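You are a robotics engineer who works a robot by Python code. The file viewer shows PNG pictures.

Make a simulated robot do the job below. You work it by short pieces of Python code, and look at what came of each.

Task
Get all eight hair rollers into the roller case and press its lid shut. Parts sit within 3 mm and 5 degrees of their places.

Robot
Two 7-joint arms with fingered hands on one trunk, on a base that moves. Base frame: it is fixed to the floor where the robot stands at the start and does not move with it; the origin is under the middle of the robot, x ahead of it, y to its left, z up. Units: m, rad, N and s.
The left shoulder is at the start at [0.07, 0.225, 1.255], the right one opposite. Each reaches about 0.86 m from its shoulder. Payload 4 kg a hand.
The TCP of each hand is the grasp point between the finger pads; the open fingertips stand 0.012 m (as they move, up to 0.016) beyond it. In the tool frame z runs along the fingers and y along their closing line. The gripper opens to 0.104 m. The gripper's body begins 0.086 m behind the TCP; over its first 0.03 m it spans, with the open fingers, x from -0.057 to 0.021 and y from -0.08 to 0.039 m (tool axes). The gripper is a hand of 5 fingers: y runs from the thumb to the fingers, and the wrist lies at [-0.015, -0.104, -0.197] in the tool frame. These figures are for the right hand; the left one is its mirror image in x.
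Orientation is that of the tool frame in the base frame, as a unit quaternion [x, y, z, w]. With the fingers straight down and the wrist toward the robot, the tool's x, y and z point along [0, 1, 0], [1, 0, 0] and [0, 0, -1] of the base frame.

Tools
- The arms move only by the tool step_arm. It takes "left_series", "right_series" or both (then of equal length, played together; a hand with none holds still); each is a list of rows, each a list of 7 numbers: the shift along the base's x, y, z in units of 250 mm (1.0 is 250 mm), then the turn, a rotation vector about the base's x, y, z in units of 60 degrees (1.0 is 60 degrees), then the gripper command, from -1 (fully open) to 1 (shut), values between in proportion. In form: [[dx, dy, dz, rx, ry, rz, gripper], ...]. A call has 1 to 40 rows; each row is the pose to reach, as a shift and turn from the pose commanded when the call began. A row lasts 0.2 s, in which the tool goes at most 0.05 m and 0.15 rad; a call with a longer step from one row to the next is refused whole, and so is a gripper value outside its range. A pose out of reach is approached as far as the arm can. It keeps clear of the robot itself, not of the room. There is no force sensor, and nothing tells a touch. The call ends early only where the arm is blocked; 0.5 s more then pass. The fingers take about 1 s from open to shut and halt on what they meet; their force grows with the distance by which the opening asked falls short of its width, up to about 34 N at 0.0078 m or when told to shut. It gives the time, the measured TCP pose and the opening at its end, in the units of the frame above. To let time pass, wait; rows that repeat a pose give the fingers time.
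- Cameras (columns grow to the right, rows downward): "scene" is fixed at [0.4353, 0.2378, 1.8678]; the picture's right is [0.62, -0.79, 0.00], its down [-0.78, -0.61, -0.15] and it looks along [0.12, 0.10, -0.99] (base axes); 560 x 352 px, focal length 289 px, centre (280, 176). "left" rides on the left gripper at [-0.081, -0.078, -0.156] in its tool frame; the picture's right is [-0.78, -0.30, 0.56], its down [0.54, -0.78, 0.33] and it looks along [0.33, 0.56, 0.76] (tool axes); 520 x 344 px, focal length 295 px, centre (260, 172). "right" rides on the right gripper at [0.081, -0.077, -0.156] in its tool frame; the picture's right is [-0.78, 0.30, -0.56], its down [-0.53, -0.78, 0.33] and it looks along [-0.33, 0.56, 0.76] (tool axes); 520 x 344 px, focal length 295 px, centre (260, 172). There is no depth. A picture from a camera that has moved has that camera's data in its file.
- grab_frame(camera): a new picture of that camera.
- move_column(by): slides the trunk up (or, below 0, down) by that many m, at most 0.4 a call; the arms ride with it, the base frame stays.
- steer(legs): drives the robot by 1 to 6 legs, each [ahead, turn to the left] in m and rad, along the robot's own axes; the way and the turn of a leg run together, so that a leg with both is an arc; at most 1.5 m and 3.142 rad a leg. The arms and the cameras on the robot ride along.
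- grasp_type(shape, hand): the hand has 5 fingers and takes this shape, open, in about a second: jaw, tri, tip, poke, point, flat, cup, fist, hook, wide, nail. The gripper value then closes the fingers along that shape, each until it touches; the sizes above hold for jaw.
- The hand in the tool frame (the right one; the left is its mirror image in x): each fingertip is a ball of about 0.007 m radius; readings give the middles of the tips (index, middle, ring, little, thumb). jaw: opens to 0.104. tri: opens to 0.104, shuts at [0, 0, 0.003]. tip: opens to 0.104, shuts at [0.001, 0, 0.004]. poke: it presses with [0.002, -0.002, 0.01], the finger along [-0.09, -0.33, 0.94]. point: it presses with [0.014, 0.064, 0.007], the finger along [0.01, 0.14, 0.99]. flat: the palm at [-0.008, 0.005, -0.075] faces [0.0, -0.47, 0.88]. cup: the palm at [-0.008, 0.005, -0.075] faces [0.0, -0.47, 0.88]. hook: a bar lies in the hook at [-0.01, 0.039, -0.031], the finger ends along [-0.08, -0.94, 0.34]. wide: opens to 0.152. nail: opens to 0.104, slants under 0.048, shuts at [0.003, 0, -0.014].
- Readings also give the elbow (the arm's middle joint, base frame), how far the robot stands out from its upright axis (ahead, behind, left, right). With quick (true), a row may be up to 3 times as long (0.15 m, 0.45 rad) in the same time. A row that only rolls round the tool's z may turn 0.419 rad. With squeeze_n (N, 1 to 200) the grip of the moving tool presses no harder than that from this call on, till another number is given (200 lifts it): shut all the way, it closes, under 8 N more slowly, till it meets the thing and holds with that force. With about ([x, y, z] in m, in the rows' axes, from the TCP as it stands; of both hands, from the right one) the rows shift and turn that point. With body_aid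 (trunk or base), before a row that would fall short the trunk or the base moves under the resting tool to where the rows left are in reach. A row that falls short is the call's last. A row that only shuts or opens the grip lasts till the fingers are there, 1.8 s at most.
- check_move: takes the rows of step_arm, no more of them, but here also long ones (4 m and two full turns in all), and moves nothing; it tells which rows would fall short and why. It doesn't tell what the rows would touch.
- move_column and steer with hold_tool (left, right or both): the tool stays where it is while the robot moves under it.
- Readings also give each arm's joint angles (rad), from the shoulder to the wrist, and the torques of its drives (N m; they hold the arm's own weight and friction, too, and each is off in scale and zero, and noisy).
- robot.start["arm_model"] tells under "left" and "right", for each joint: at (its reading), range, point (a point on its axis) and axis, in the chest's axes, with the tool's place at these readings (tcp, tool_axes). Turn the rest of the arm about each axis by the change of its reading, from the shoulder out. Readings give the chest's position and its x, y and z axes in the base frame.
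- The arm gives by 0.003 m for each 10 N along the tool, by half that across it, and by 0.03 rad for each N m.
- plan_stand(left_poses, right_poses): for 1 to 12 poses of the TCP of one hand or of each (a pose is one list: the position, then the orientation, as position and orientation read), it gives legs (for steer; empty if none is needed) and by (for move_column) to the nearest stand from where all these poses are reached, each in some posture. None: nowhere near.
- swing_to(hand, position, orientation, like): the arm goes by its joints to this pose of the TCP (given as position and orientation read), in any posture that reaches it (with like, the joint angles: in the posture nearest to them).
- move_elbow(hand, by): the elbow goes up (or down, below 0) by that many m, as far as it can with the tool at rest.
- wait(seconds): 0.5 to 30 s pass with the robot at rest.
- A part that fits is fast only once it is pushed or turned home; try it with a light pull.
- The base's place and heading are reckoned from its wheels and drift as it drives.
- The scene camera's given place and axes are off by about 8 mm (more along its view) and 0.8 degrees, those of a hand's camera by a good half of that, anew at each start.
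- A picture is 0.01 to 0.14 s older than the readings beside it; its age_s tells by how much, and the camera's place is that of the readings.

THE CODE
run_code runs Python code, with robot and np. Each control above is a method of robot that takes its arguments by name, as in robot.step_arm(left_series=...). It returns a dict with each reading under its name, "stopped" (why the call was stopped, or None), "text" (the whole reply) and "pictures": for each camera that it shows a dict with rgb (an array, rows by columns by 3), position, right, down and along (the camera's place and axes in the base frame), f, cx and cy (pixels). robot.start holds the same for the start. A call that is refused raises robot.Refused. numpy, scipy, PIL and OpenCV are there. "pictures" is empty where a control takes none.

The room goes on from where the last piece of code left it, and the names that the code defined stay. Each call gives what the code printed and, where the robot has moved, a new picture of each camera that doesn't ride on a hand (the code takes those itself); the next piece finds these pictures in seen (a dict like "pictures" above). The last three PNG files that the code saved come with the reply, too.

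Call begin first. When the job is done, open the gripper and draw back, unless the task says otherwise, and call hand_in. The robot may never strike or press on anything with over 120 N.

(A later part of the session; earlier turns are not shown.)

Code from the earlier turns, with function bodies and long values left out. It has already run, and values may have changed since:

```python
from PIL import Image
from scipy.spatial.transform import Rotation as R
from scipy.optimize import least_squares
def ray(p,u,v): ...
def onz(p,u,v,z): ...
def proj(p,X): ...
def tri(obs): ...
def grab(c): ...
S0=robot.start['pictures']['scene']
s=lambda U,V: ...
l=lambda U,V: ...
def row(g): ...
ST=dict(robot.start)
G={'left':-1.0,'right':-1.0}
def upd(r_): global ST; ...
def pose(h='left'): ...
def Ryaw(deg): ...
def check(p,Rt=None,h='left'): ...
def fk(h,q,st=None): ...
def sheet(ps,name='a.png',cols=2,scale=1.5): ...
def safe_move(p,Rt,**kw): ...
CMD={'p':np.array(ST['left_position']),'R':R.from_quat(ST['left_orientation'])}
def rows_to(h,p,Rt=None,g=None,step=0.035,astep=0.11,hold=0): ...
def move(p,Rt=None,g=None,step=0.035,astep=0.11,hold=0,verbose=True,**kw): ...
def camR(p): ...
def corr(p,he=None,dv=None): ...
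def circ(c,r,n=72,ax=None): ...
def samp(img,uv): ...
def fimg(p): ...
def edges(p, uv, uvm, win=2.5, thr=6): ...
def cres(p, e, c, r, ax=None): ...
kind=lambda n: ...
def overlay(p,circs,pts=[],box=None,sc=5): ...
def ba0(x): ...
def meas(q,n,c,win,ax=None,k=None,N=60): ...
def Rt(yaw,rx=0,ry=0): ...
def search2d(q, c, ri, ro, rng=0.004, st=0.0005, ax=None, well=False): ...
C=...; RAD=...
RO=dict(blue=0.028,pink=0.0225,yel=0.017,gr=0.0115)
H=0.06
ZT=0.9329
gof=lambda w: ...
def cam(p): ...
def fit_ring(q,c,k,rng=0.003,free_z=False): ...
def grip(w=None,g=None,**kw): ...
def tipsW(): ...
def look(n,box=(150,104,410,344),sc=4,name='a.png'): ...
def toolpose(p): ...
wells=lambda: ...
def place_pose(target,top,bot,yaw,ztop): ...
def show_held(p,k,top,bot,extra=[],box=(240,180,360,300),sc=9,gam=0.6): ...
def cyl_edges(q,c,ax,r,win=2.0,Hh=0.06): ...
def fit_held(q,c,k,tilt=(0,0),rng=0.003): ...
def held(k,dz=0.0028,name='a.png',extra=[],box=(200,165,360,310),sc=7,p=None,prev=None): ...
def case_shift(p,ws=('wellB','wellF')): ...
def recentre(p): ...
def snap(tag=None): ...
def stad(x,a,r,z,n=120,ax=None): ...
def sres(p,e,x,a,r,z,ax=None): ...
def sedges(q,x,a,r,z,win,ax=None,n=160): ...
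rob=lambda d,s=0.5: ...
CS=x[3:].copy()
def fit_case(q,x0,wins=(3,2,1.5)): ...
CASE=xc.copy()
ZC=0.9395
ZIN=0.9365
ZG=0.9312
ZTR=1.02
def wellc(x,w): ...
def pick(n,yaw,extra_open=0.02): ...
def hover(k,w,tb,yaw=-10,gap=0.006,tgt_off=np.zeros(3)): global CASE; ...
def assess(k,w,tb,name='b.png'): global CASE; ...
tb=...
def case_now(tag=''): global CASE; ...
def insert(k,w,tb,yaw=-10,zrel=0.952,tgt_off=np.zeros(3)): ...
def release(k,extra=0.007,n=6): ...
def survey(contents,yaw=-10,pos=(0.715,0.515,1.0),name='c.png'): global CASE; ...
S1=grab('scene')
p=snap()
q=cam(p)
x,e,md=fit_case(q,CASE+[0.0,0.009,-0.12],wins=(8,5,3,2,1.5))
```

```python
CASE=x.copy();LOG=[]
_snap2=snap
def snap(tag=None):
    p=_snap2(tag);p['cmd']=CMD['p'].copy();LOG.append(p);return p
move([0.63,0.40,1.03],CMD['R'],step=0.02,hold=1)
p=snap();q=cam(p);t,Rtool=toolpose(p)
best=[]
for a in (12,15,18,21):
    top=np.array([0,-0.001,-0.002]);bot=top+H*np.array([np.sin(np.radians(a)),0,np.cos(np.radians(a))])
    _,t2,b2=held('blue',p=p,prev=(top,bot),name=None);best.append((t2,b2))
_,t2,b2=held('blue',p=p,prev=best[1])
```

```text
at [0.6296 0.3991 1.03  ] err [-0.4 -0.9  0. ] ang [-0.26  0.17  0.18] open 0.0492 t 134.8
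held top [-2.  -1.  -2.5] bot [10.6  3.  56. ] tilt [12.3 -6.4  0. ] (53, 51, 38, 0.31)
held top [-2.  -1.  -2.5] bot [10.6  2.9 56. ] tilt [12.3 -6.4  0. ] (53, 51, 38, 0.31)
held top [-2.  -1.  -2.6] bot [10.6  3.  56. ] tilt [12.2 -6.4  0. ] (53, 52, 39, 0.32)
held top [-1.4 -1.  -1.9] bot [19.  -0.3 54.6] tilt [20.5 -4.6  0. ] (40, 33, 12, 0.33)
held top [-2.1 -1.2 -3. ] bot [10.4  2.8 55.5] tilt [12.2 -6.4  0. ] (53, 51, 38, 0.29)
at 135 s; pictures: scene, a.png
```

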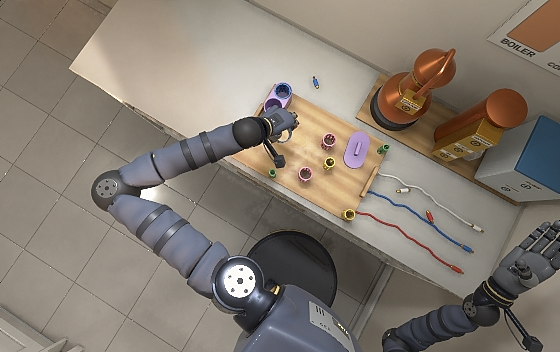

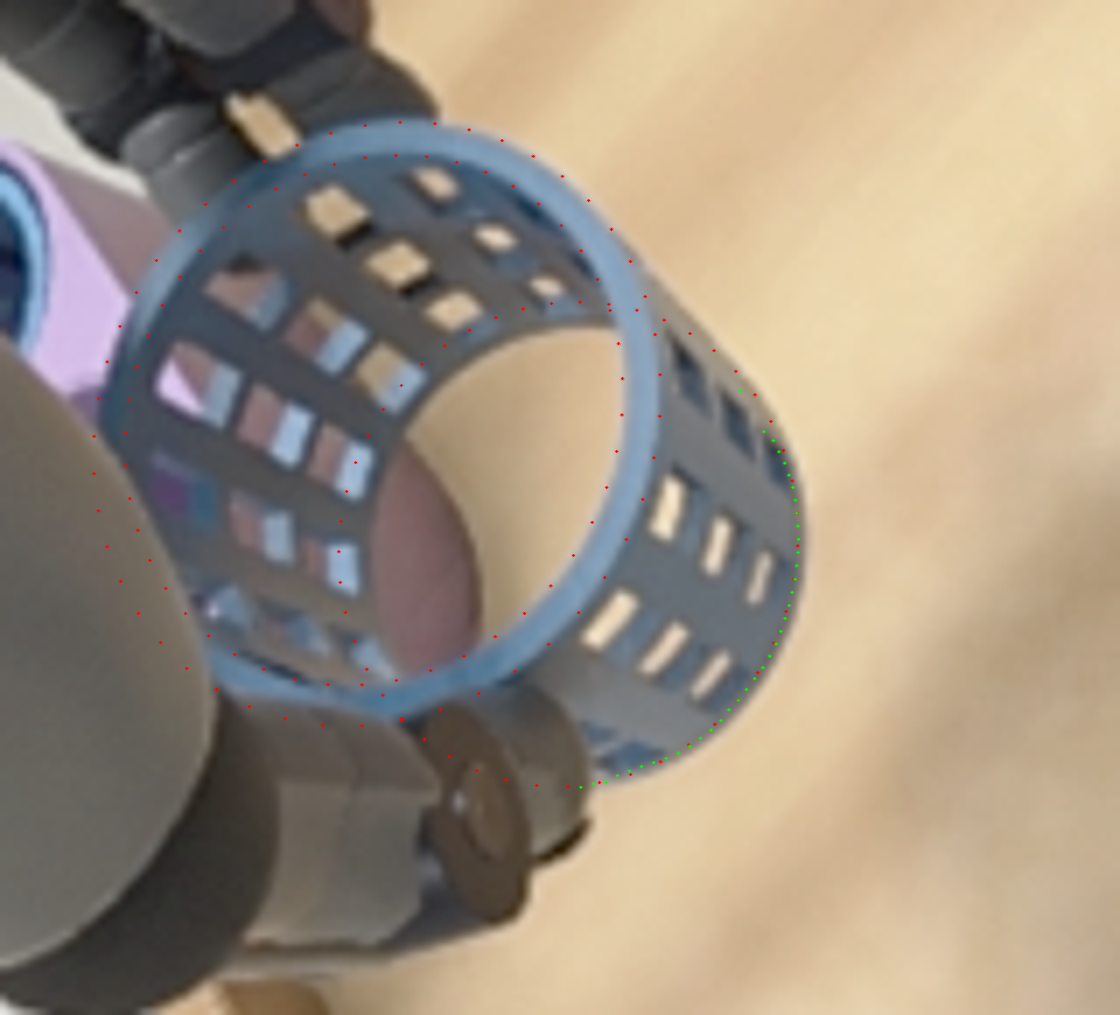

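```python
t2,b2=best[1];tg=np.array([0.63,0.40])
P,Rp=place_pose(tg,t2,b2,-10,ZT+0.02);safe_move(P,Rp,step=0.02,hold=1)
p,t3,b3=held('blue',prev=(t2,b2),name=None)
P,Rp=place_pose(tg,t3,b3,-10,ZT+0.0003);move(P,Rp,step=0.005,hold=1)
p,t3,b3=held('blue',prev=(t3,b3),name='a.png')
release('blue',extra=0.018)
move([*CMD['p'][:2],0.96],CMD['R'],step=0.01,verbose=False)
move([*tg,0.96],Ryaw(-10),hold=1)
C['blueF']=np.r_[tg,ZT];c,ok=look('blueF',name='b.png');C['blueF']=c
```

```text
at [0.6311 0.4002 0.9511] err [ 0.1 -1.   1.2] ang [ 0.03  0.15 -0.14] open 0.0492 t 136.3
held top [-1.4 -0.8 -2.9] bot [10.4  2.5 55.8] tilt [-0.5  0.9  0. ] (74, 40, 37, 0.2)
at [0.6305 0.4015 0.929 ] err [-0.3  0.8 -1. ] ang [ 0.06  0.06 -0.04] open 0.0492 t 137.5
held top [-1.6 -1.  -3. ] bot [10.2  2.3 55.7] tilt [0.1 0.1 0. ] (66, 40, 36, 0.19)
 released 0.0744 139.8
at [0.6315 0.3991 0.9598] err [ 1.5 -0.9 -0.2] ang [ 0.09  0.07 -0.14] open 0.0744 t 141.6
blueF [0.629  0.3998 0.9329] d [-1.  -0.2  0. ] 175 0.15
at 142 s; pictures: scene, a.png, b.png
```

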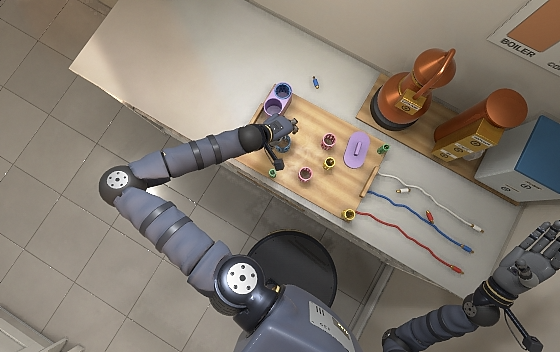

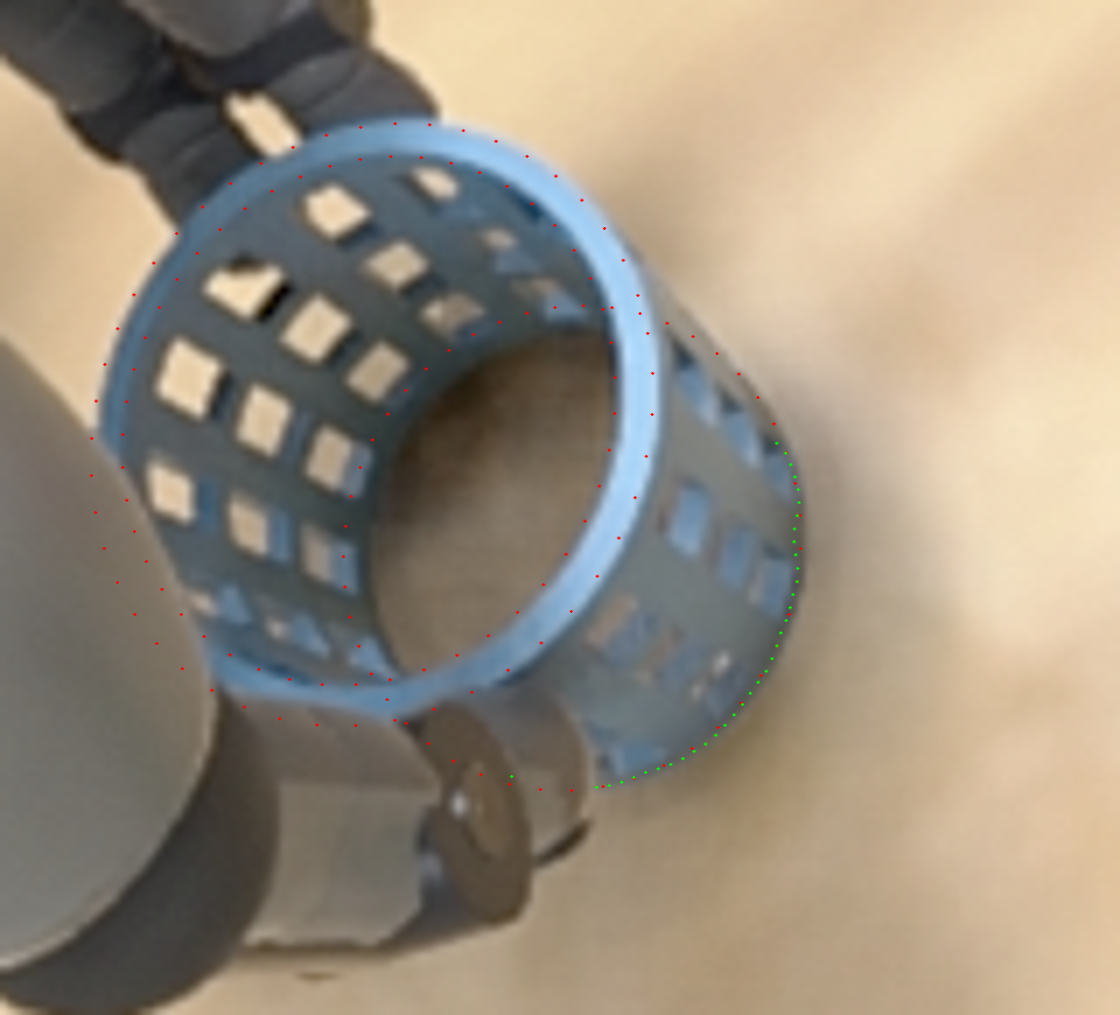

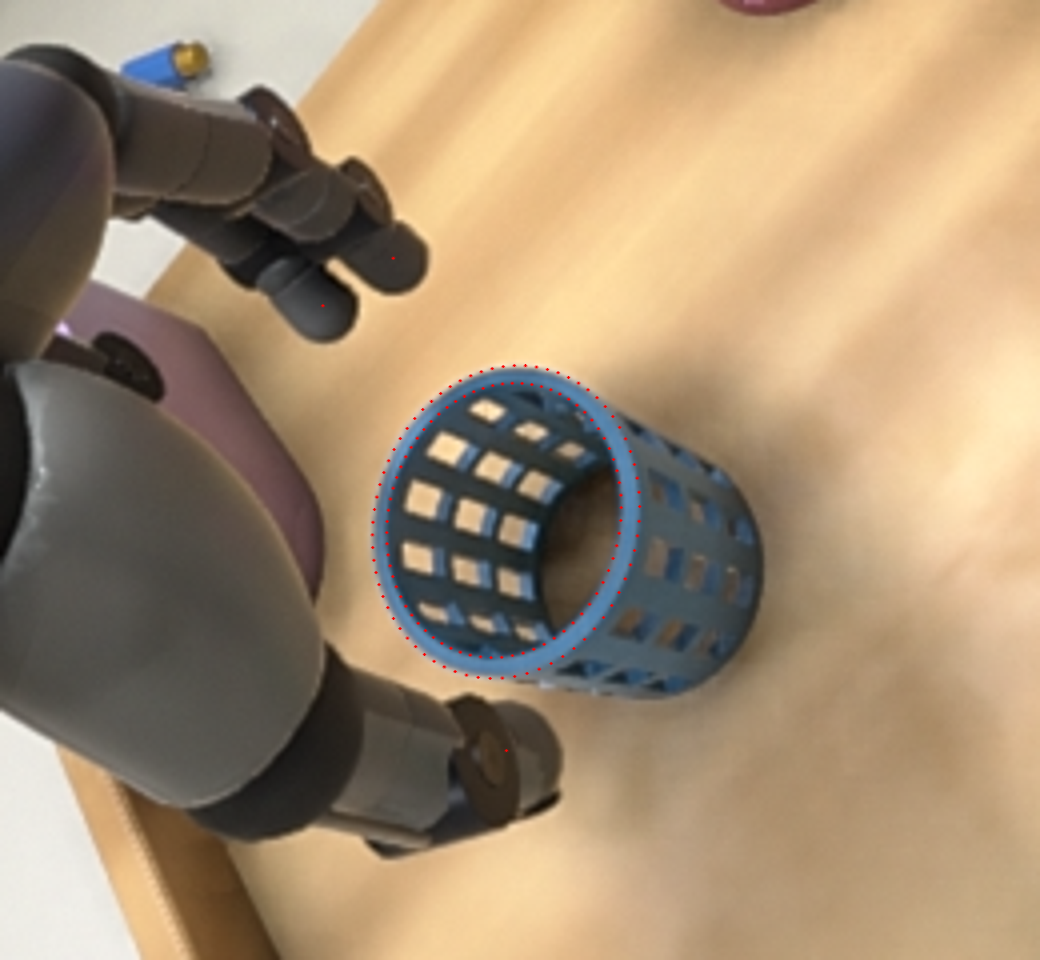

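```python
def side_edges(q,c,ax,k,win,inner):
    # bottom edge: outer one on the near side, inner one on the far side (seen through the tube)
    im=fimg(q);a=ax.apply([0,0,1]);cb=c-a*H;r=RO[k]-0.003 if inner else RO[k];P=circ(cb,r,150,ax);nrm=(P-cb)/r
    v=q['position']-P;f=(nrm*v).sum(1)/np.linalg.norm(v,axis=1)
    if inner:
        s_=((c-P)@a)/(v@a);hit=P+v*s_[:,None];vis=(f<0)&(np.linalg.norm(hit-c,axis=1)<r-0.0025)
    else: vis=f>0.0
    uv=proj(q,P);t=np.roll(uv,-1,0)-np.roll(uv,1,0);nn=np.c_[t[:,1],-t[:,0]];nn/=np.linalg.norm(nn,axis=1)[:,None];nn*=np.sign(((uv-proj(q,cb))*nn).sum(1))[:,None]*(-1 if inner else 1)
    s=np.arange(-win-1,win+1.01,0.25);ss=s[2:-2];pr=samp(im,uv[:,None]+nn[:,None]*s[None,:,None]);out=[]
    for i in np.where(vis)[0]:
        ci=pr[i,np.argmin(abs(s+1.25))-1:np.argmin(abs(s+1.25))+2].mean(0);dcol=pr[i,-3:].mean(0)-ci;L=np.linalg.norm(dcol)
        if L<14: continue
        d=(pr[i]-ci)@dcol/L;g=d[4:]-d[:-4];kk=np.argmax(g*np.exp(-0.5*(ss/(win*1.2))**2))
        if kk<2 or kk>len(ss)-3 or g[kk]<5: continue
        w=np.clip(g-0.6*g[kk],0,None)*(abs(ss-ss[kk])<1.3);out.append(uv[i]+nn[i]*(w@ss/w.sum()))
    return np.array(out).reshape(-1,2)
def fit_held2(q,c,k,tilt=(0,0),zs=0.0001,wins=((1.8,2.2),(1.5,1.8),(1.5,1.5))):
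    x=np.r_[c,tilt];AX=lambda x:R.from_rotvec([x[3],x[4],0])
    for win,wb in wins:
        ee=meas(q,None,x[:3],win,ax=AX(x),k=k,N=90);eo=side_edges(q,x[:3],AX(x),k,wb,False);ei=side_edges(q,x[:3],AX(x),k,wb,True)
        def parts(x):
            A=AX(x);cb=x[:3]-A.apply([0,0,H]);z=np.zeros(0)
            return [cres(q,e,cc,r,A) if len(e) else z for e,cc,r in ((ee[0],x[:3],RAD[k][0]),(ee[1],x[:3],RAD[k][1]),(eo,cb,RO[k]),(ei,cb,RO[k]-0.003))]
        o=least_squares(lambda x:np.r_[rob(np.concatenate(parts(x)),0.4),(x[2]-c[2])/zs*0.5,x[3:]/0.1],x,x_scale=[.001]*3+[.02]*2);x=o.x
    return x[:3],AX(x),[(len(d),round(float(np.median(d)),2) if len(d) else None) for d in parts(x)],[*ee,eo,ei]
for z in (0.99,0.96,ZG):
    move([*(C['blueF']-Ryaw(-10).apply([0.0002,-0.0008,0]))[:2],z],Ryaw(-10),step=0.012,hold=1)
    p=snap();q=cam(p);c0,_,_=fit_ring(q,C['blueF'],'blue')
    for zs in (0.00005,0.01):
        c,ax,info,ee=fit_held2(q,c0,'blue',zs=zs);print(z,zs,np.round((c-C['blueF'])*1000,1),'bot',np.round((c-ax.apply([0,0,H])-C['blueF']+[0,0,H])*1000,1),info)
    c,ax,info,_=fit_held(q,c0,'blue');print('   old',np.round((c-C['blueF'])*1000,1),'bot',np.round((c-ax.apply([0,0,H])-C['blueF']+[0,0,H])*1000,1))
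Image.fromarray(overlay(q,[],ee,box=(200,165,360,310),sc=7)).save('a.png')
```

```text
at [0.6304 0.3984 0.9907] err [ 0.6 -1.   0.7] ang [ 0.01  0.16 -0.14] open 0.0744 t 142.5
0.99 5e-05 [-0.4 -0.3 -0. ] bot [-0.8 -0.8 -0. ] [(90, -0.01), (86, -0.19), (64, -0.09), (44, 0.18)]
0.99 0.01 [-0.1 -0.  -0.9] bot [-0.5 -0.5 -0.9] [(90, 0.08), (84, -0.05), (64, -0.02), (42, 0.05)]
   old [-0.1 -0.1 -0.7] bot [ 0.   0.3 -0.7]
at [0.629  0.4003 0.9588] err [-0.8  0.9 -1.2] ang [-0.07  0.09 -0.23] open 0.0744 t 143.5
0.96 5e-05 [0.3 0.3 0. ] bot [-0.1 -0.3  0. ] [(86, 0.2), (88, 0.03), (63, 0.01), (33, -0.13)]
0.96 0.01 [0.1 0.1 0.6] bot [-0.3 -0.5  0.6] [(86, 0.13), (87, -0.06), (63, -0.04), (35, -0.13)]
   old [ 0.5  0.4 -0.2] bot [ 0.8  0.5 -0.2]
at [0.6301 0.3987 0.9314] err [ 0.3 -0.7  0.2] ang [-0.07  0.09 -0.14] open 0.0744 t 144.5
0.9312 5e-05 [0.9 0.1 0. ] bot [ 0.2 -0.3  0. ] [(63, 0.13), (61, -0.04), (64, -0.05), (20, -0.18)]
0.9312 0.01 [0.8 0.1 0.1] bot [ 0.2 -0.3  0.1] [(63, 0.12), (61, -0.06), (64, -0.06), (20, -0.2)]
   old [ 1.1  0.3 -0.2] bot [ 1.1  0.7 -0.2]
at 145 s; pictures: scene, a.png
```

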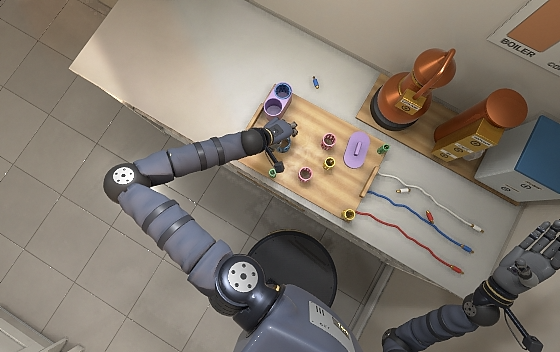

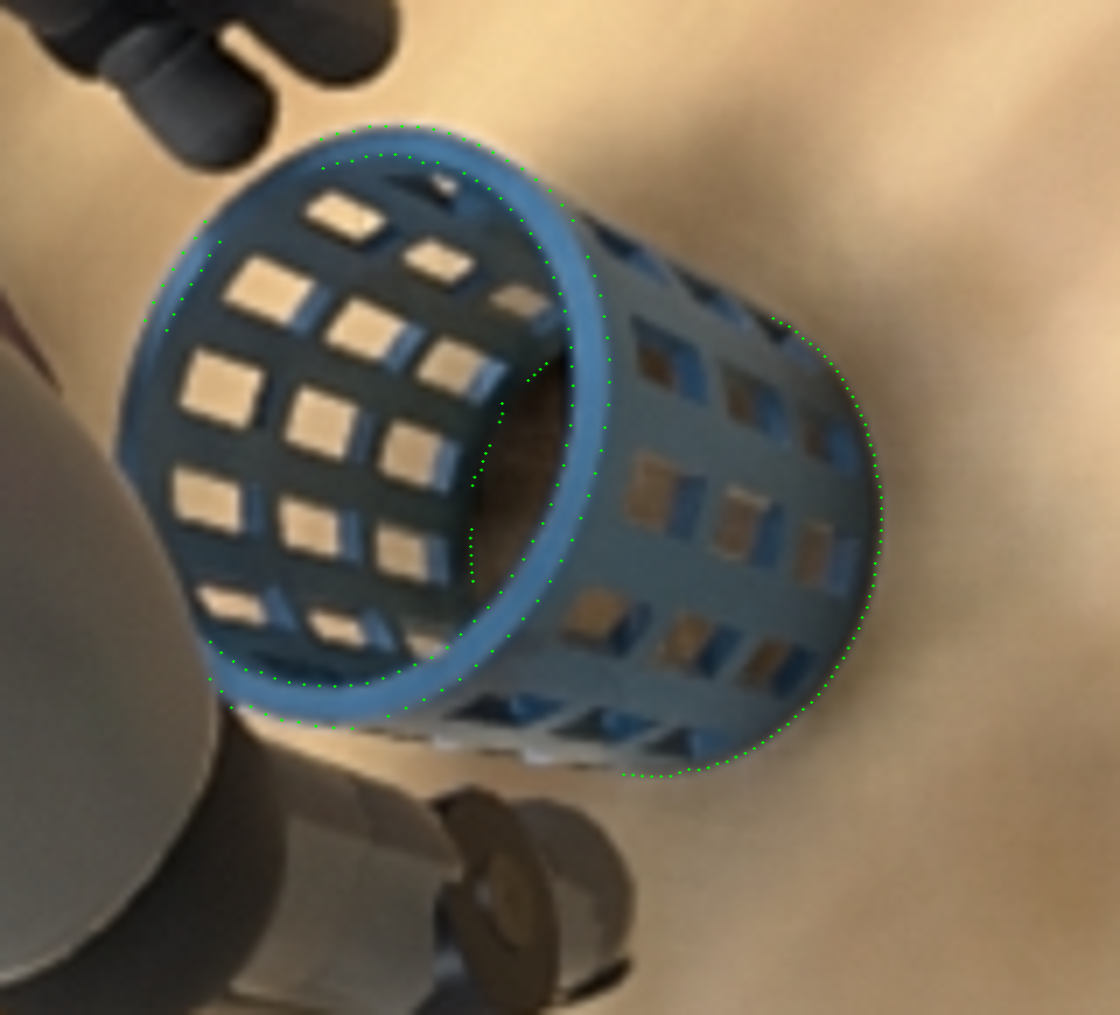

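```python
H=0.061
def held(k,prev,name='a.png',extra=[],box=(200,165,360,310),sc=7,p=None,zs=0.0003,z0=None,quiet=False):
    p=p or snap();q=cam(p);t,Rtool=toolpose(p);tp=prev[0].copy()
    if z0 is not None:
        v=t+Rtool.apply(tp)-q['position'];v=Rtool.inv().apply(v);tp=tp+v*(z0-tp[2])/v[2]
    c0=t+Rtool.apply(tp);a=Rtool.apply(prev[0]-prev[1]);a/=np.linalg.norm(a);tl=np.cross([0,0,1.],a)[:2]
    c,ax,info,ee=fit_held2(q,c0,k,tl,zs=zs)
    a=ax.apply([0,0,1]);top=Rtool.inv().apply(c-t);bot=Rtool.inv().apply(c-a*H-t)
    if not quiet: print('held top',np.round(top*1000,1),'bot',np.round(bot*1000,1),'tilt',np.round(np.degrees(ax.as_rotvec())[:2],1),info)
    if name:
        q['rgb']=(255*(p['rgb']/255.)**0.7).astype(np.uint8)
        Image.fromarray(overlay(q,[circ(c,r,48,ax) for r in RAD[k]]+[circ(c-a*H,RO[k],48,ax)]+extra,ee[2:],box=box,sc=sc)).save(name)
    return p,top,bot
def standing(p,c):
    t,Rtool=toolpose(p);return Rtool.inv().apply(c-t),Rtool.inv().apply(c-[0,0,H]-t)
tb=standing(p,c0);Z0=tb[0][2]
_,*tb=held('blue',tb,p=p,name=None,z0=Z0)
grip(g=1.0,squeeze_n=14)
_,*tb=held('blue',tb,name=None,z0=Z0)
move([*CMD['p'][:2],ZG+0.02],Ryaw(-10),step=0.008,verbose=False)
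_,*tb=held('blue',tb,name=None,z0=Z0)
_,*t_=held('blue',tb,name=None,z0=Z0,zs=0.01)
move([*CMD['p'][:2],ZTR],Ryaw(-10),step=0.02,hold=1)
_,*tb=held('blue',tb,name=None,z0=Z0)
upd(robot.wait(seconds=1))
_,*tb=held('blue',tb,name='a.png',z0=Z0)
_,*t_=held('blue',tb,name=None,z0=Z0,zs=0.01)
print(ST['left_opening'],ST['left_fingertips'])
```

```text
held top [ 0.6  0.1 -2.1] bot [ 0.4 -0.1 58.9] tilt [-0.1  0.4] [(63, 0.11), (61, -0.05), (64, -0.02), (21, -0.12)]
open 0.0476 tips [[-0.0091, 0.0317, 0.0036], [0.0089, 0.0299, 0.0039], [0.0002, -0.0332, 0.003]]
held top [ 0.  -1.1 -2.1] bot [-0.5 -1.4 58.9] tilt [-0.4  0.5] [(64, -0.18), (56, 0.24), (64, -0.0), (23, -0.12)]
held top [-0.3 -1.6 -2.3] bot [ 0.2 -1.8 58.7] tilt [0.5 0.3] [(62, 0.02), (50, 0.1), (64, -0.04), (32, -0.04)]
held top [-0.4 -1.6 -2.4] bot [ 0.1 -1.9 58.6] tilt [0.5 0.2] [(68, -0.0), (50, 0.13), (64, -0.06), (32, -0.05)]
at [0.6298 0.4003 1.0218] err [0.  0.9 1.8] ang [ 0.    0.   -0.14] open 0.0467 t 148.5
held top [-0.2 -1.7 -2.2] bot [ 0.3 -1.8 58.8] tilt [0.5 0.1] [(63, 0.11), (51, 0.08), (63, -0.05), (32, -0.11)]
held top [-0.2 -1.7 -2.2] bot [ 0.3 -1.7 58.8] tilt [0.5 0.1] [(63, 0.13), (51, 0.07), (64, -0.03), (32, -0.11)]
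held top [-0.2 -1.7 -2.4] bot [ 0.3 -1.8 58.6] tilt [0.5 0.1] [(63, 0.1), (51, 0.06), (64, -0.05), (32, -0.13)]
0.0467 [[-0.0093, 0.0298, 0.0033], [0.0093, 0.0291, 0.004], [0.0249, -0.0044, -0.0656], [0.037, -0.0065, -0.0688], [-0.0003, -0.0344, 0.0034]]
at 150 s; pictures: scene, a.png
```

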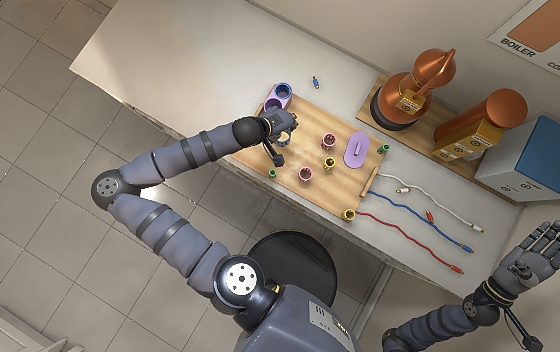

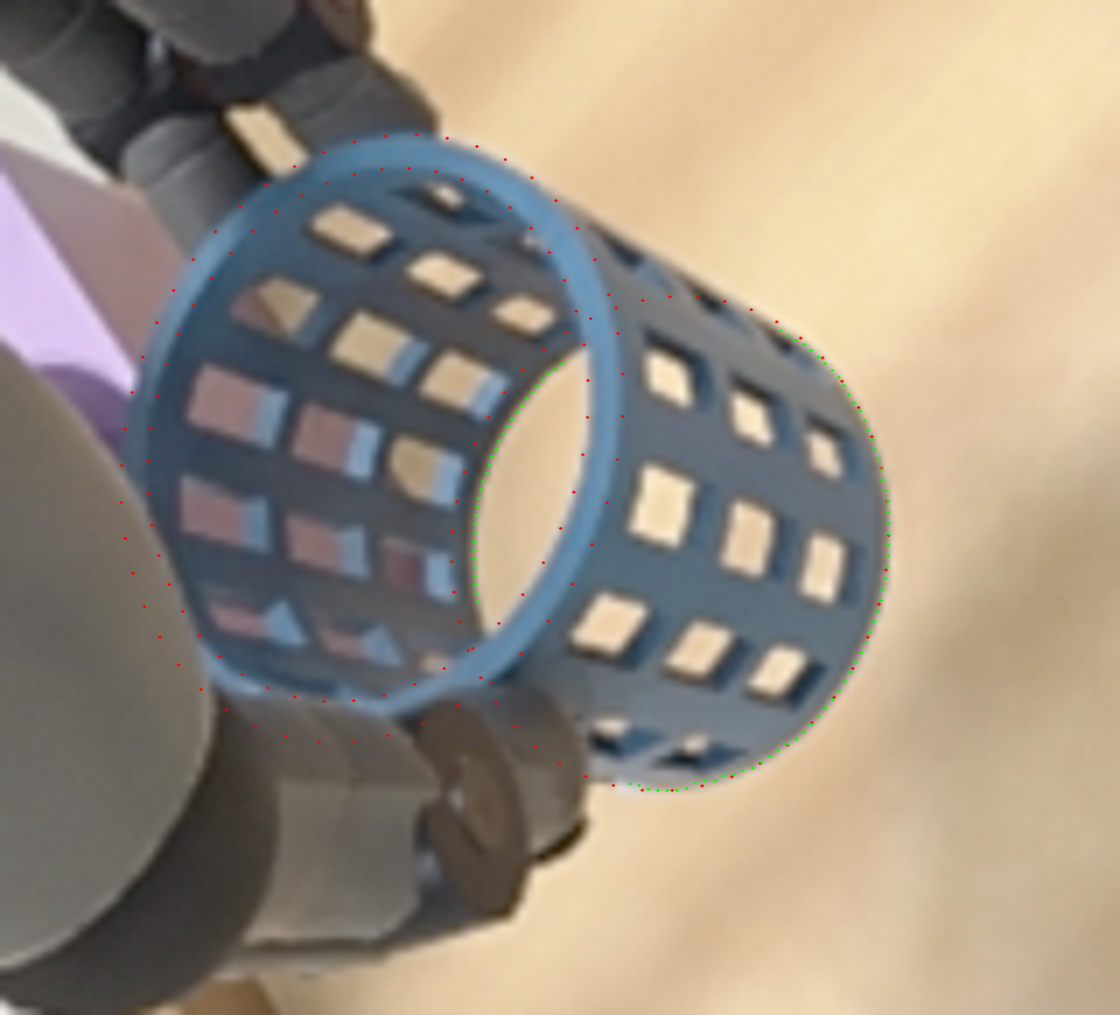

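```python
def fit_case2(p,x0,wins=(3,2,1.5),zs=0.0006):
    # also lets the camera height float a little; returns the corrected picture
    q=cam(p);x=np.r_[x0[:3],0.0]
    for win in wins:
        e=sedges(q,x[:3],CS[0],CS[1],CS[2]+x[3],win)
        o=least_squares(lambda x:np.r_[rob(sres(q,e,x[:3],CS[0],CS[1],CS[2]+x[3])),x[3]/zs*0.7],x,x_scale=[.001,.001,.02,.001]);x=o.x
    return x,e,float(np.median(abs(o.fun)))
def assess(k,w,tb,name='b.png',use=None):
    global CASE
    p=snap();x,e,md=fit_case2(p,CASE);dC=(x[:3]-CASE)*[1000,1000,57.3]
    q=cam(p);p,t2,b2=held(k,tb,p=p,name=name,z0=Z0,extra=[stad(x[:3],CS[0],CS[1],CS[2]+x[3])],box=(205,170,405,344),sc=6,quiet=True);t,Rtool=toolpose(p)
    W=wellc(x,w)+[0,0,x[3]];db=t+Rtool.apply(b2)-W;dt=t+Rtool.apply(t2)-W
    print('z%.4f'%CMD['p'][2],'case',np.round(dC,1),'dz%.1f'%(x[3]*1000),len(e),round(md,2),'| in hand top',np.round(t2*1000,1),'bot',np.round(b2*1000,1),'| bottom-well',np.round(db*1000,1),'top',np.round(dt[:2]*1000,1))
    good=len(e)>50 and md<0.35
    if good: CASE=x[:3].copy()
    return dict(top=t2,bot=b2,db=db,dt=dt,good=good,dC=dC,p=p)
TB=[x.copy() for x in tb]
Rp=Ryaw(-10);P=wellc(CASE,'wellF')-Rp.apply(TB[1]);P[2]=ZTR
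safe_move(P,Rp,step=0.03,hold=1)
a=assess('blue','wellF',TB)
for gap in (0.010,0.005,0.002):
    P=CMD['p'].copy();P[:2]-=a['db'][:2]*0.8;P[2]=ZC+TB[1][2]+gap
    move(P,Rp,step=0.005,hold=1,verbose=False);a=assess('blue','wellF',TB)
```

```text
at [0.704  0.4973 1.0213] err [-0.8 -0.9  1.3] ang [-0.07  0.09 -0.14] open 0.0466 t 151.2
z1.0200 case [ 1.   0.6 -0. ] dz-0.1 111 0.1 | in hand top [-0.1 -1.8 -2.6] bot [ 0.8 -2.1 58.4] | bottom-well [-1.5 -0.2 22.2] top [-1.2 -1. ]
z1.0083 case [-0.4 -0.2  0. ] dz-0.0 110 0.1 | in hand top [-0.4 -1.8 -2.5] bot [ 0.6 -1.8 58.5] | bottom-well [ 0.4  0.1 10.3] top [ 0.4 -1. ]
z1.0033 case [-0.7 -0.1 -0.1] dz-0.2 106 0.13 | in hand top [ 0.  -1.5 -2.3] bot [ 0.6 -1.8 58.7] | bottom-well [0.8 0.1 5. ] top [ 1.1 -0.5]
z1.0003 case [ 0.8 -0.5  0.1] dz-0.1 95 0.11 | in hand top [ 0.1 -1.2 -2. ] bot [ 0.5 -1.6 59. ] | bottom-well [-0.4  0.3  1.9] top [ 0.  -0.1]
at 154 s; pictures: scene, b.png
```

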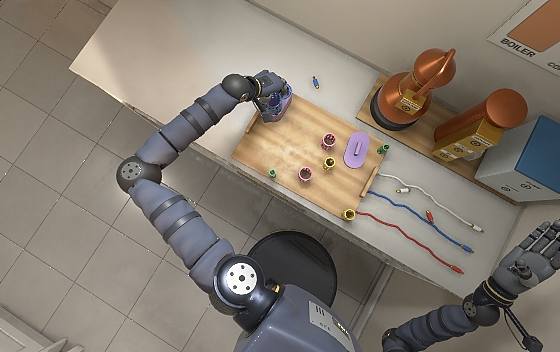

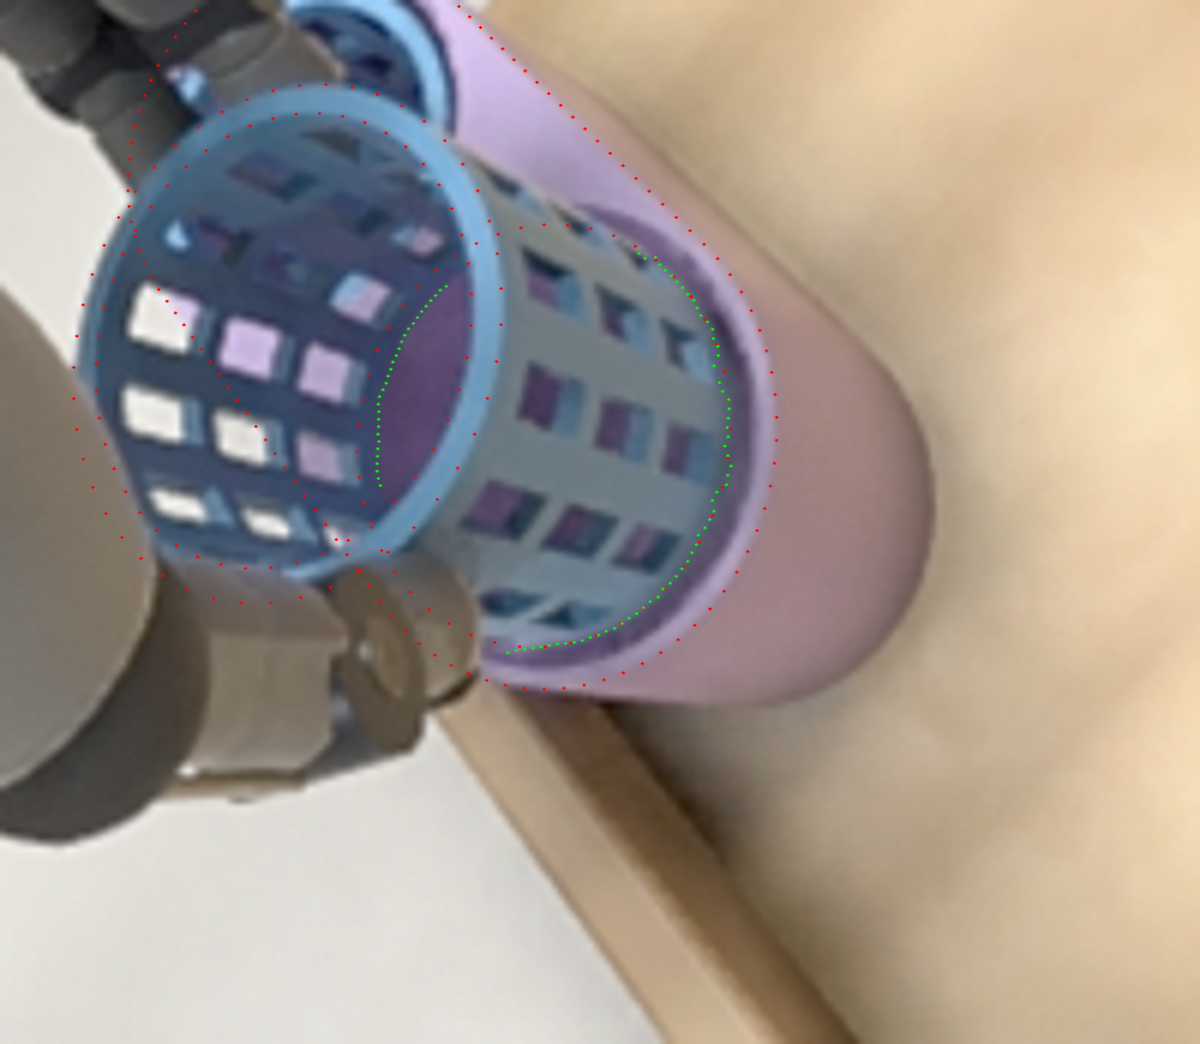

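```python
def creep(k,w,TB,steps):
    for dz in steps:
        P=CMD['p'].copy();P[2]-=dz;move(P,CMD['R'],step=0.002,hold=1,verbose=False)
        a=assess(k,w,TB)
        if np.linalg.norm(a['bot']-TB[1])>0.0018 or np.linalg.norm(a['top']-TB[0])>0.0013 or np.linalg.norm(a['dC'][:2])>1.8: print('CHANGE');return False
    return True
TB=[a['top'],a['bot']]
ok=creep('blue','wellF',TB,[0.0015]*4)
```

```text
z0.9988 case [-0.9  0.6 -0. ] dz-0.2 98 0.11 | in hand top [-0.1 -1.6 -2.3] bot [-1.  -1.9 58.7] | bottom-well [-0.2 -1.7  1. ] top [ 0.6 -0.8]
z0.9973 case [0.6 0.2 0. ] dz-0.4 98 0.12 | in hand top [ 0.3 -1.7 -2.6] bot [-2.2 -1.7 58.4] | bottom-well [-0.7 -3.1 -0.2] top [-0.1 -0.5]
CHANGE
at 155 s; pictures: scene, b.png
```

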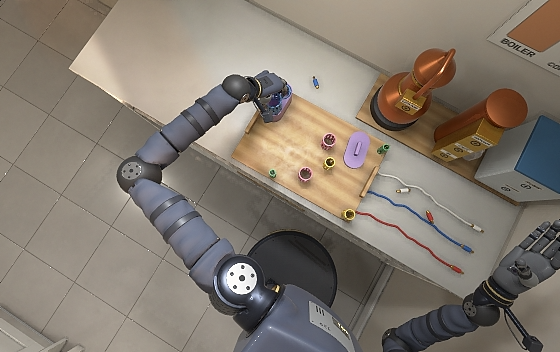

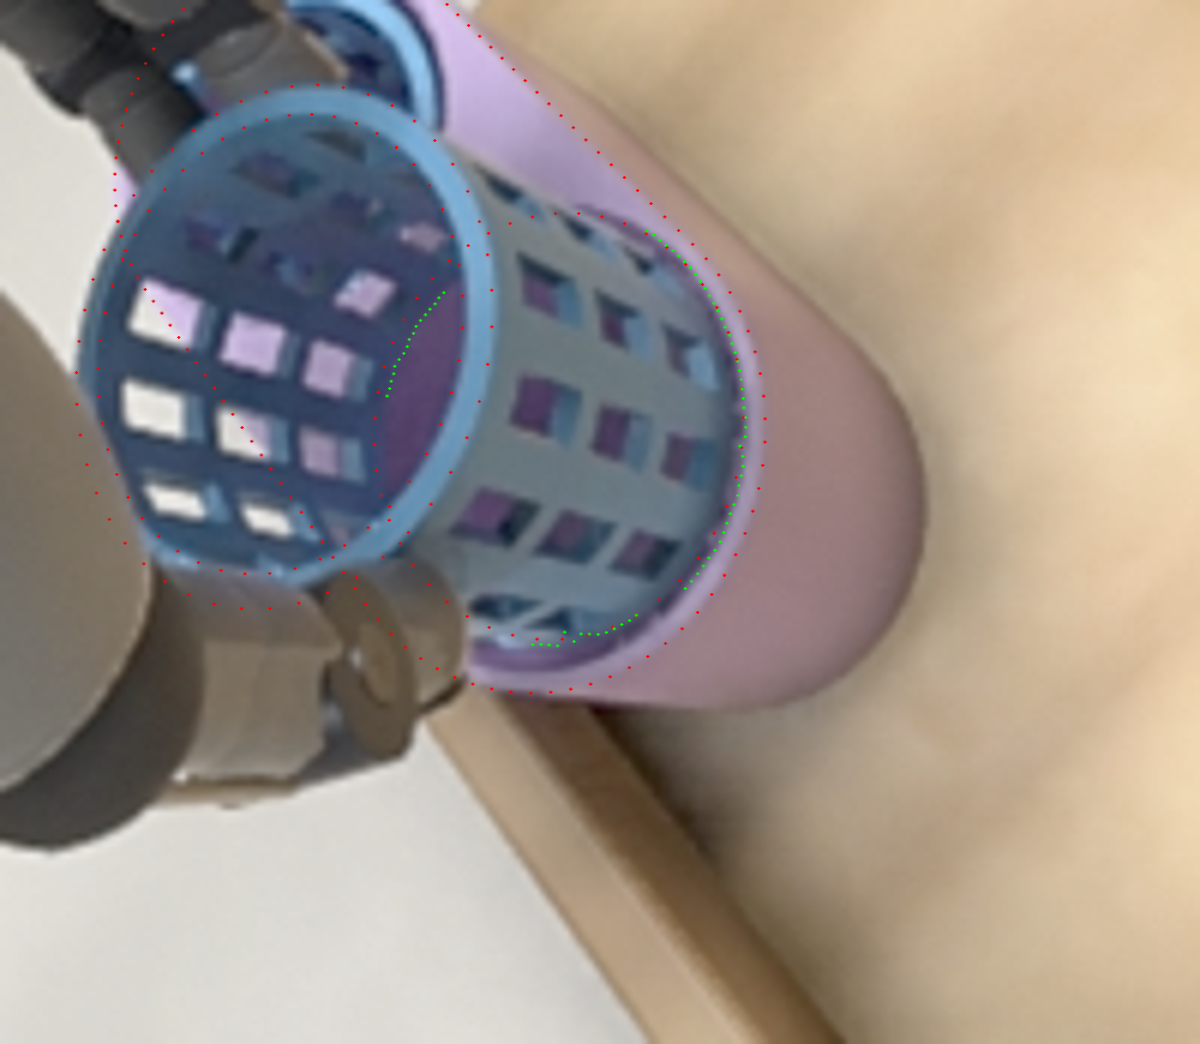

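```python
_side=side_edges;USE_OUTER=[True]
def side_edges(q,c,ax,k,win,inner):
    if not inner and not USE_OUTER[0]: return np.zeros((0,2))
    return _side(q,c,ax,k,win,inner)
USE_OUTER[0]=False
ims=[]
for p in LOG[-4:]:
    _,t2,b2=held('blue',TB,p=p,name=None,z0=Z0);print(p['cmd'],p['tips'][0],p['tips'][1],p['tips'][4])
    ims.append(show_held(p,'blue',TB[0],TB[1],box=(210,175,345,300),sc=6,gam=0.7))
sheet(ims,'a.png',2,1)
```

```text
held top [ 0.6 -1.4 -1.9] bot [ 0.6 -1.2 59. ] tilt [-0. -0.] [(76, -0.2), (51, 0.3), (0, None), (31, -0.05)]
[0.70562885 0.49821129 1.00326832] [-0.0093, 0.0298, 0.0033] [0.0093, 0.0291, 0.004] [-0.0008, -0.0335, 0.0031]
held top [-0.1 -1.4 -2.2] bot [-0.  -1.5 58.8] tilt [0.  0.2] [(75, -0.22), (50, 0.21), (0, None), (31, -0.06)]
[0.70502789 0.49813742 1.00026832] [-0.0077, 0.0299, 0.004] [0.0093, 0.0291, 0.004] [-0.001, -0.034, 0.0031]
held top [ 0.  -1.6 -2.2] bot [-1.  -1.8 58.8] tilt [-0.9  0.6] [(81, -0.12), (52, 0.32), (0, None), (29, -0.04)]
[0.70502789 0.49813742 0.99876832] [-0.0077, 0.0299, 0.004] [0.0083, 0.0285, 0.004] [-0.0002, -0.0333, 0.0026]
held top [ 0.7 -1.4 -2.1] bot [-0.6 -1.7 58.9] tilt [-1.2  0.6] [(84, -0.08), (50, 0.26), (0, None), (28, -0.01)]
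[0.70502789 0.49813742 0.99726832] [-0.0077, 0.0299, 0.004] [0.0081, 0.0297, 0.0041] [0.0004, -0.0338, 0.003]
at 155 s; pictures: a.png
```

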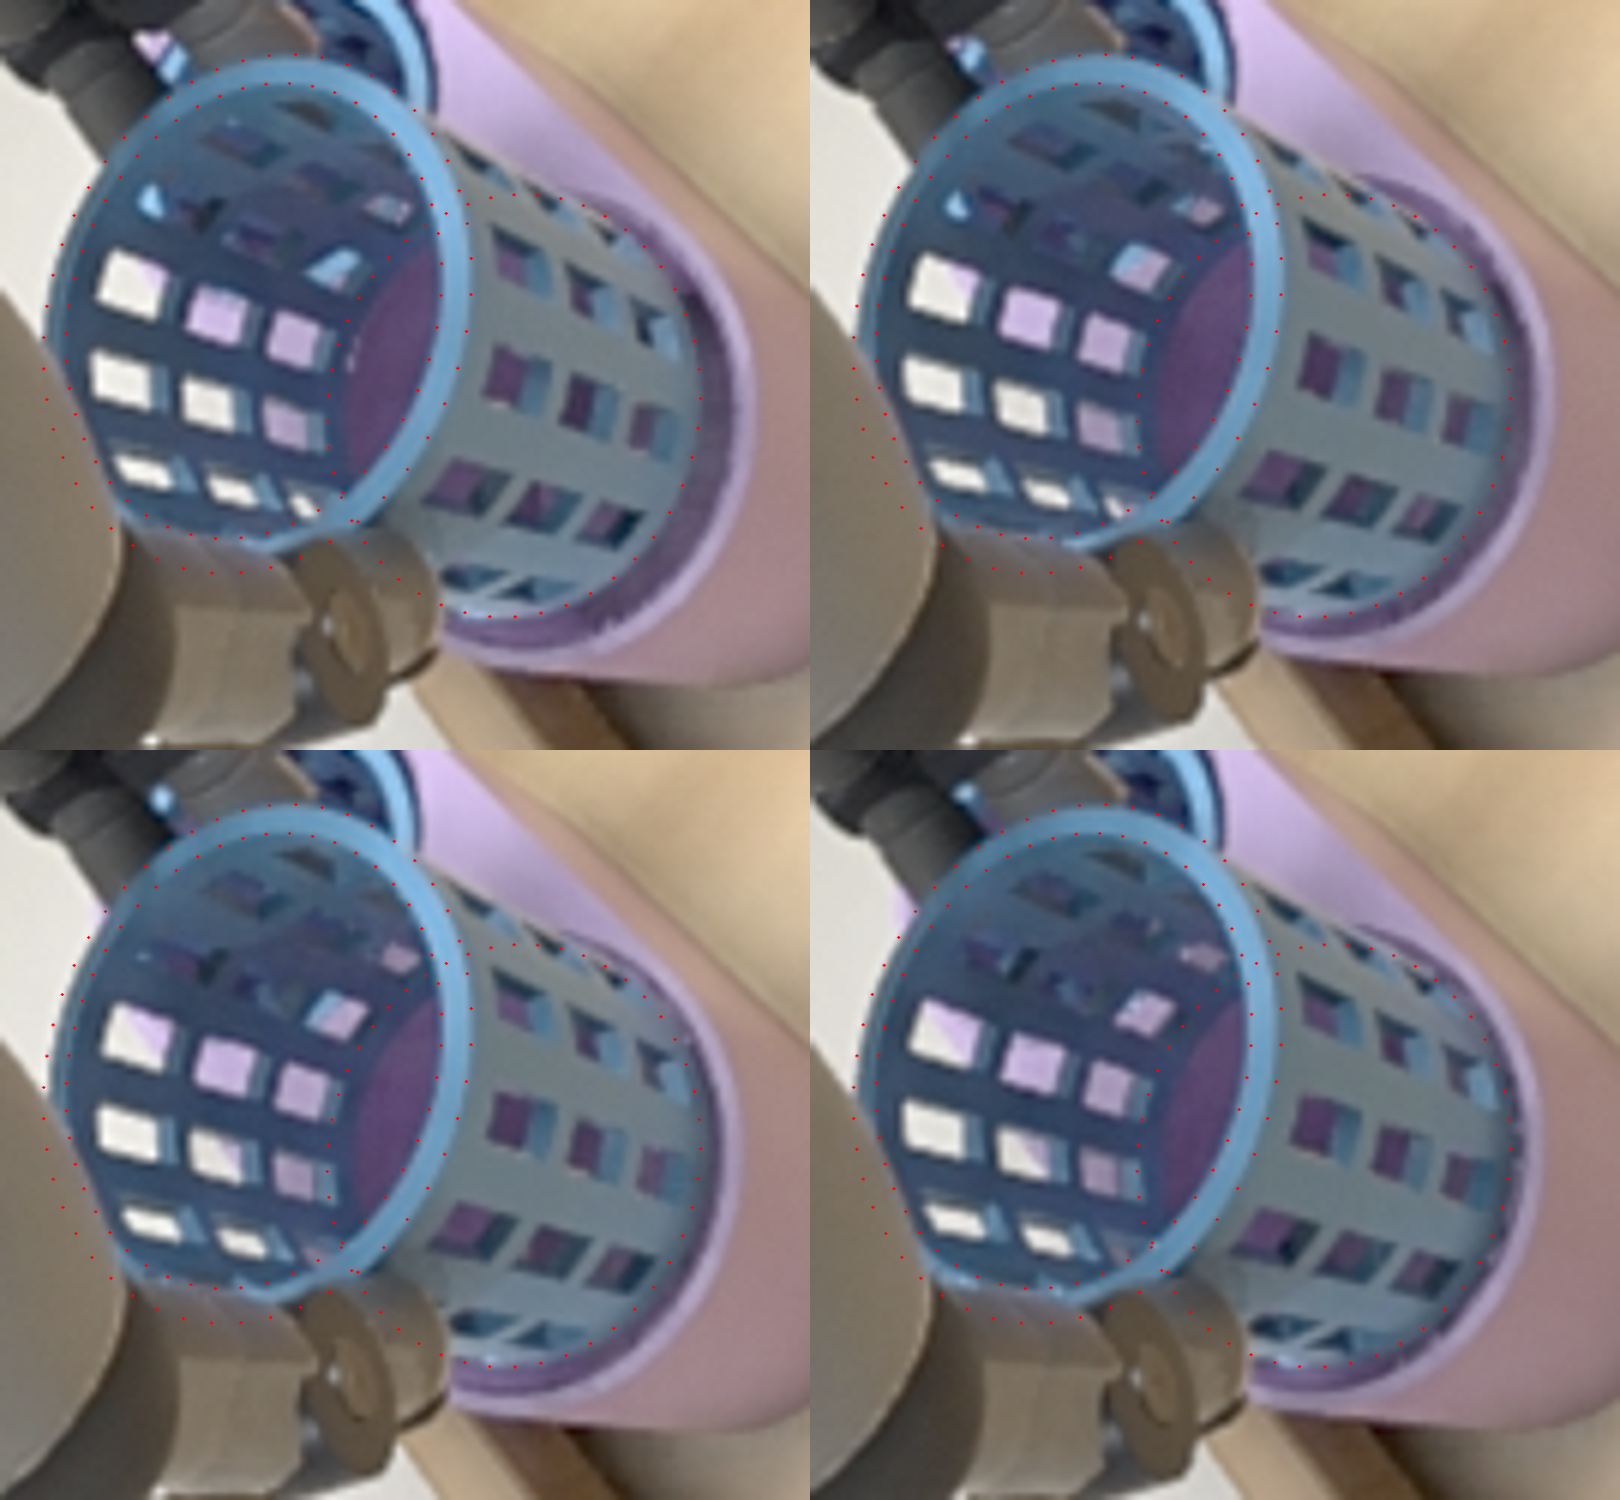

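```python
def creep(k,w,TB,steps,gain=0.5):
    USE_OUTER[0]=False;a=assess(k,w,TB)
    for dz in steps:
        P=CMD['p'].copy();P[2]-=dz
        f=np.clip((a['dt'][2])/H,0,1);d=a['dt']+(a['db']-a['dt'])*f   # axis offset at rim level
        P[:2]-=np.clip(d[:2]*gain,-0.0007,0.0007)
        move(P,CMD['R'],step=0.004,hold=1,verbose=False)
        a=assess(k,w,TB)
        if np.linalg.norm(a['bot']-TB[1])>0.0028 or np.linalg.norm(a['top']-TB[0])>0.0017 or np.linalg.norm(a['dC'][:2])>2.0: print('CHANGE');return False
    return True
ok=creep('blue','wellF',TB,[0.001,0.0015,0.0015,0.002])
```

```text
z0.9973 case [ 0. -0.  0.] dz-0.3 99 0.14 | in hand top [ 0.7 -1.4 -2. ] bot [-0.6 -1.6 58.9] | bottom-well [-0.4 -1.5 -0.9] top [ 0.2 -0.2]
z0.9963 case [0.6 0.1 0.1] dz0.0 100 0.1 | in hand top [ 0.6 -1.4 -2. ] bot [-0.7 -1.6 58.9] | bottom-well [-0.8 -1.  -2. ] top [-0.2  0.4]
z0.9948 case [-0.6 -0.4  0. ] dz-0.2 99 0.11 | in hand top [ 0.6 -1.3 -2. ] bot [-0.7 -1.7 58.9] | bottom-well [ 0.2  0.1 -3.4] top [0.9 1.3]
z0.9933 case [ 0.3  0.1 -0.1] dz0.0 100 0.1 | in hand top [ 0.6 -1.6 -2.1] bot [-1.4 -1.4 58.9] | bottom-well [ 0.  -1.  -4.9] top [0.2 1. ]
z0.9913 case [-0.1 -0.1 -0. ] dz-0.2 103 0.09 | in hand top [ 0.6 -1.6 -2.1] bot [-1.4 -1.4 58.9] | bottom-well [ 0.1 -0.5 -7.2] top [0.3 1.5]
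at 157 s; pictures: scene, b.png
```

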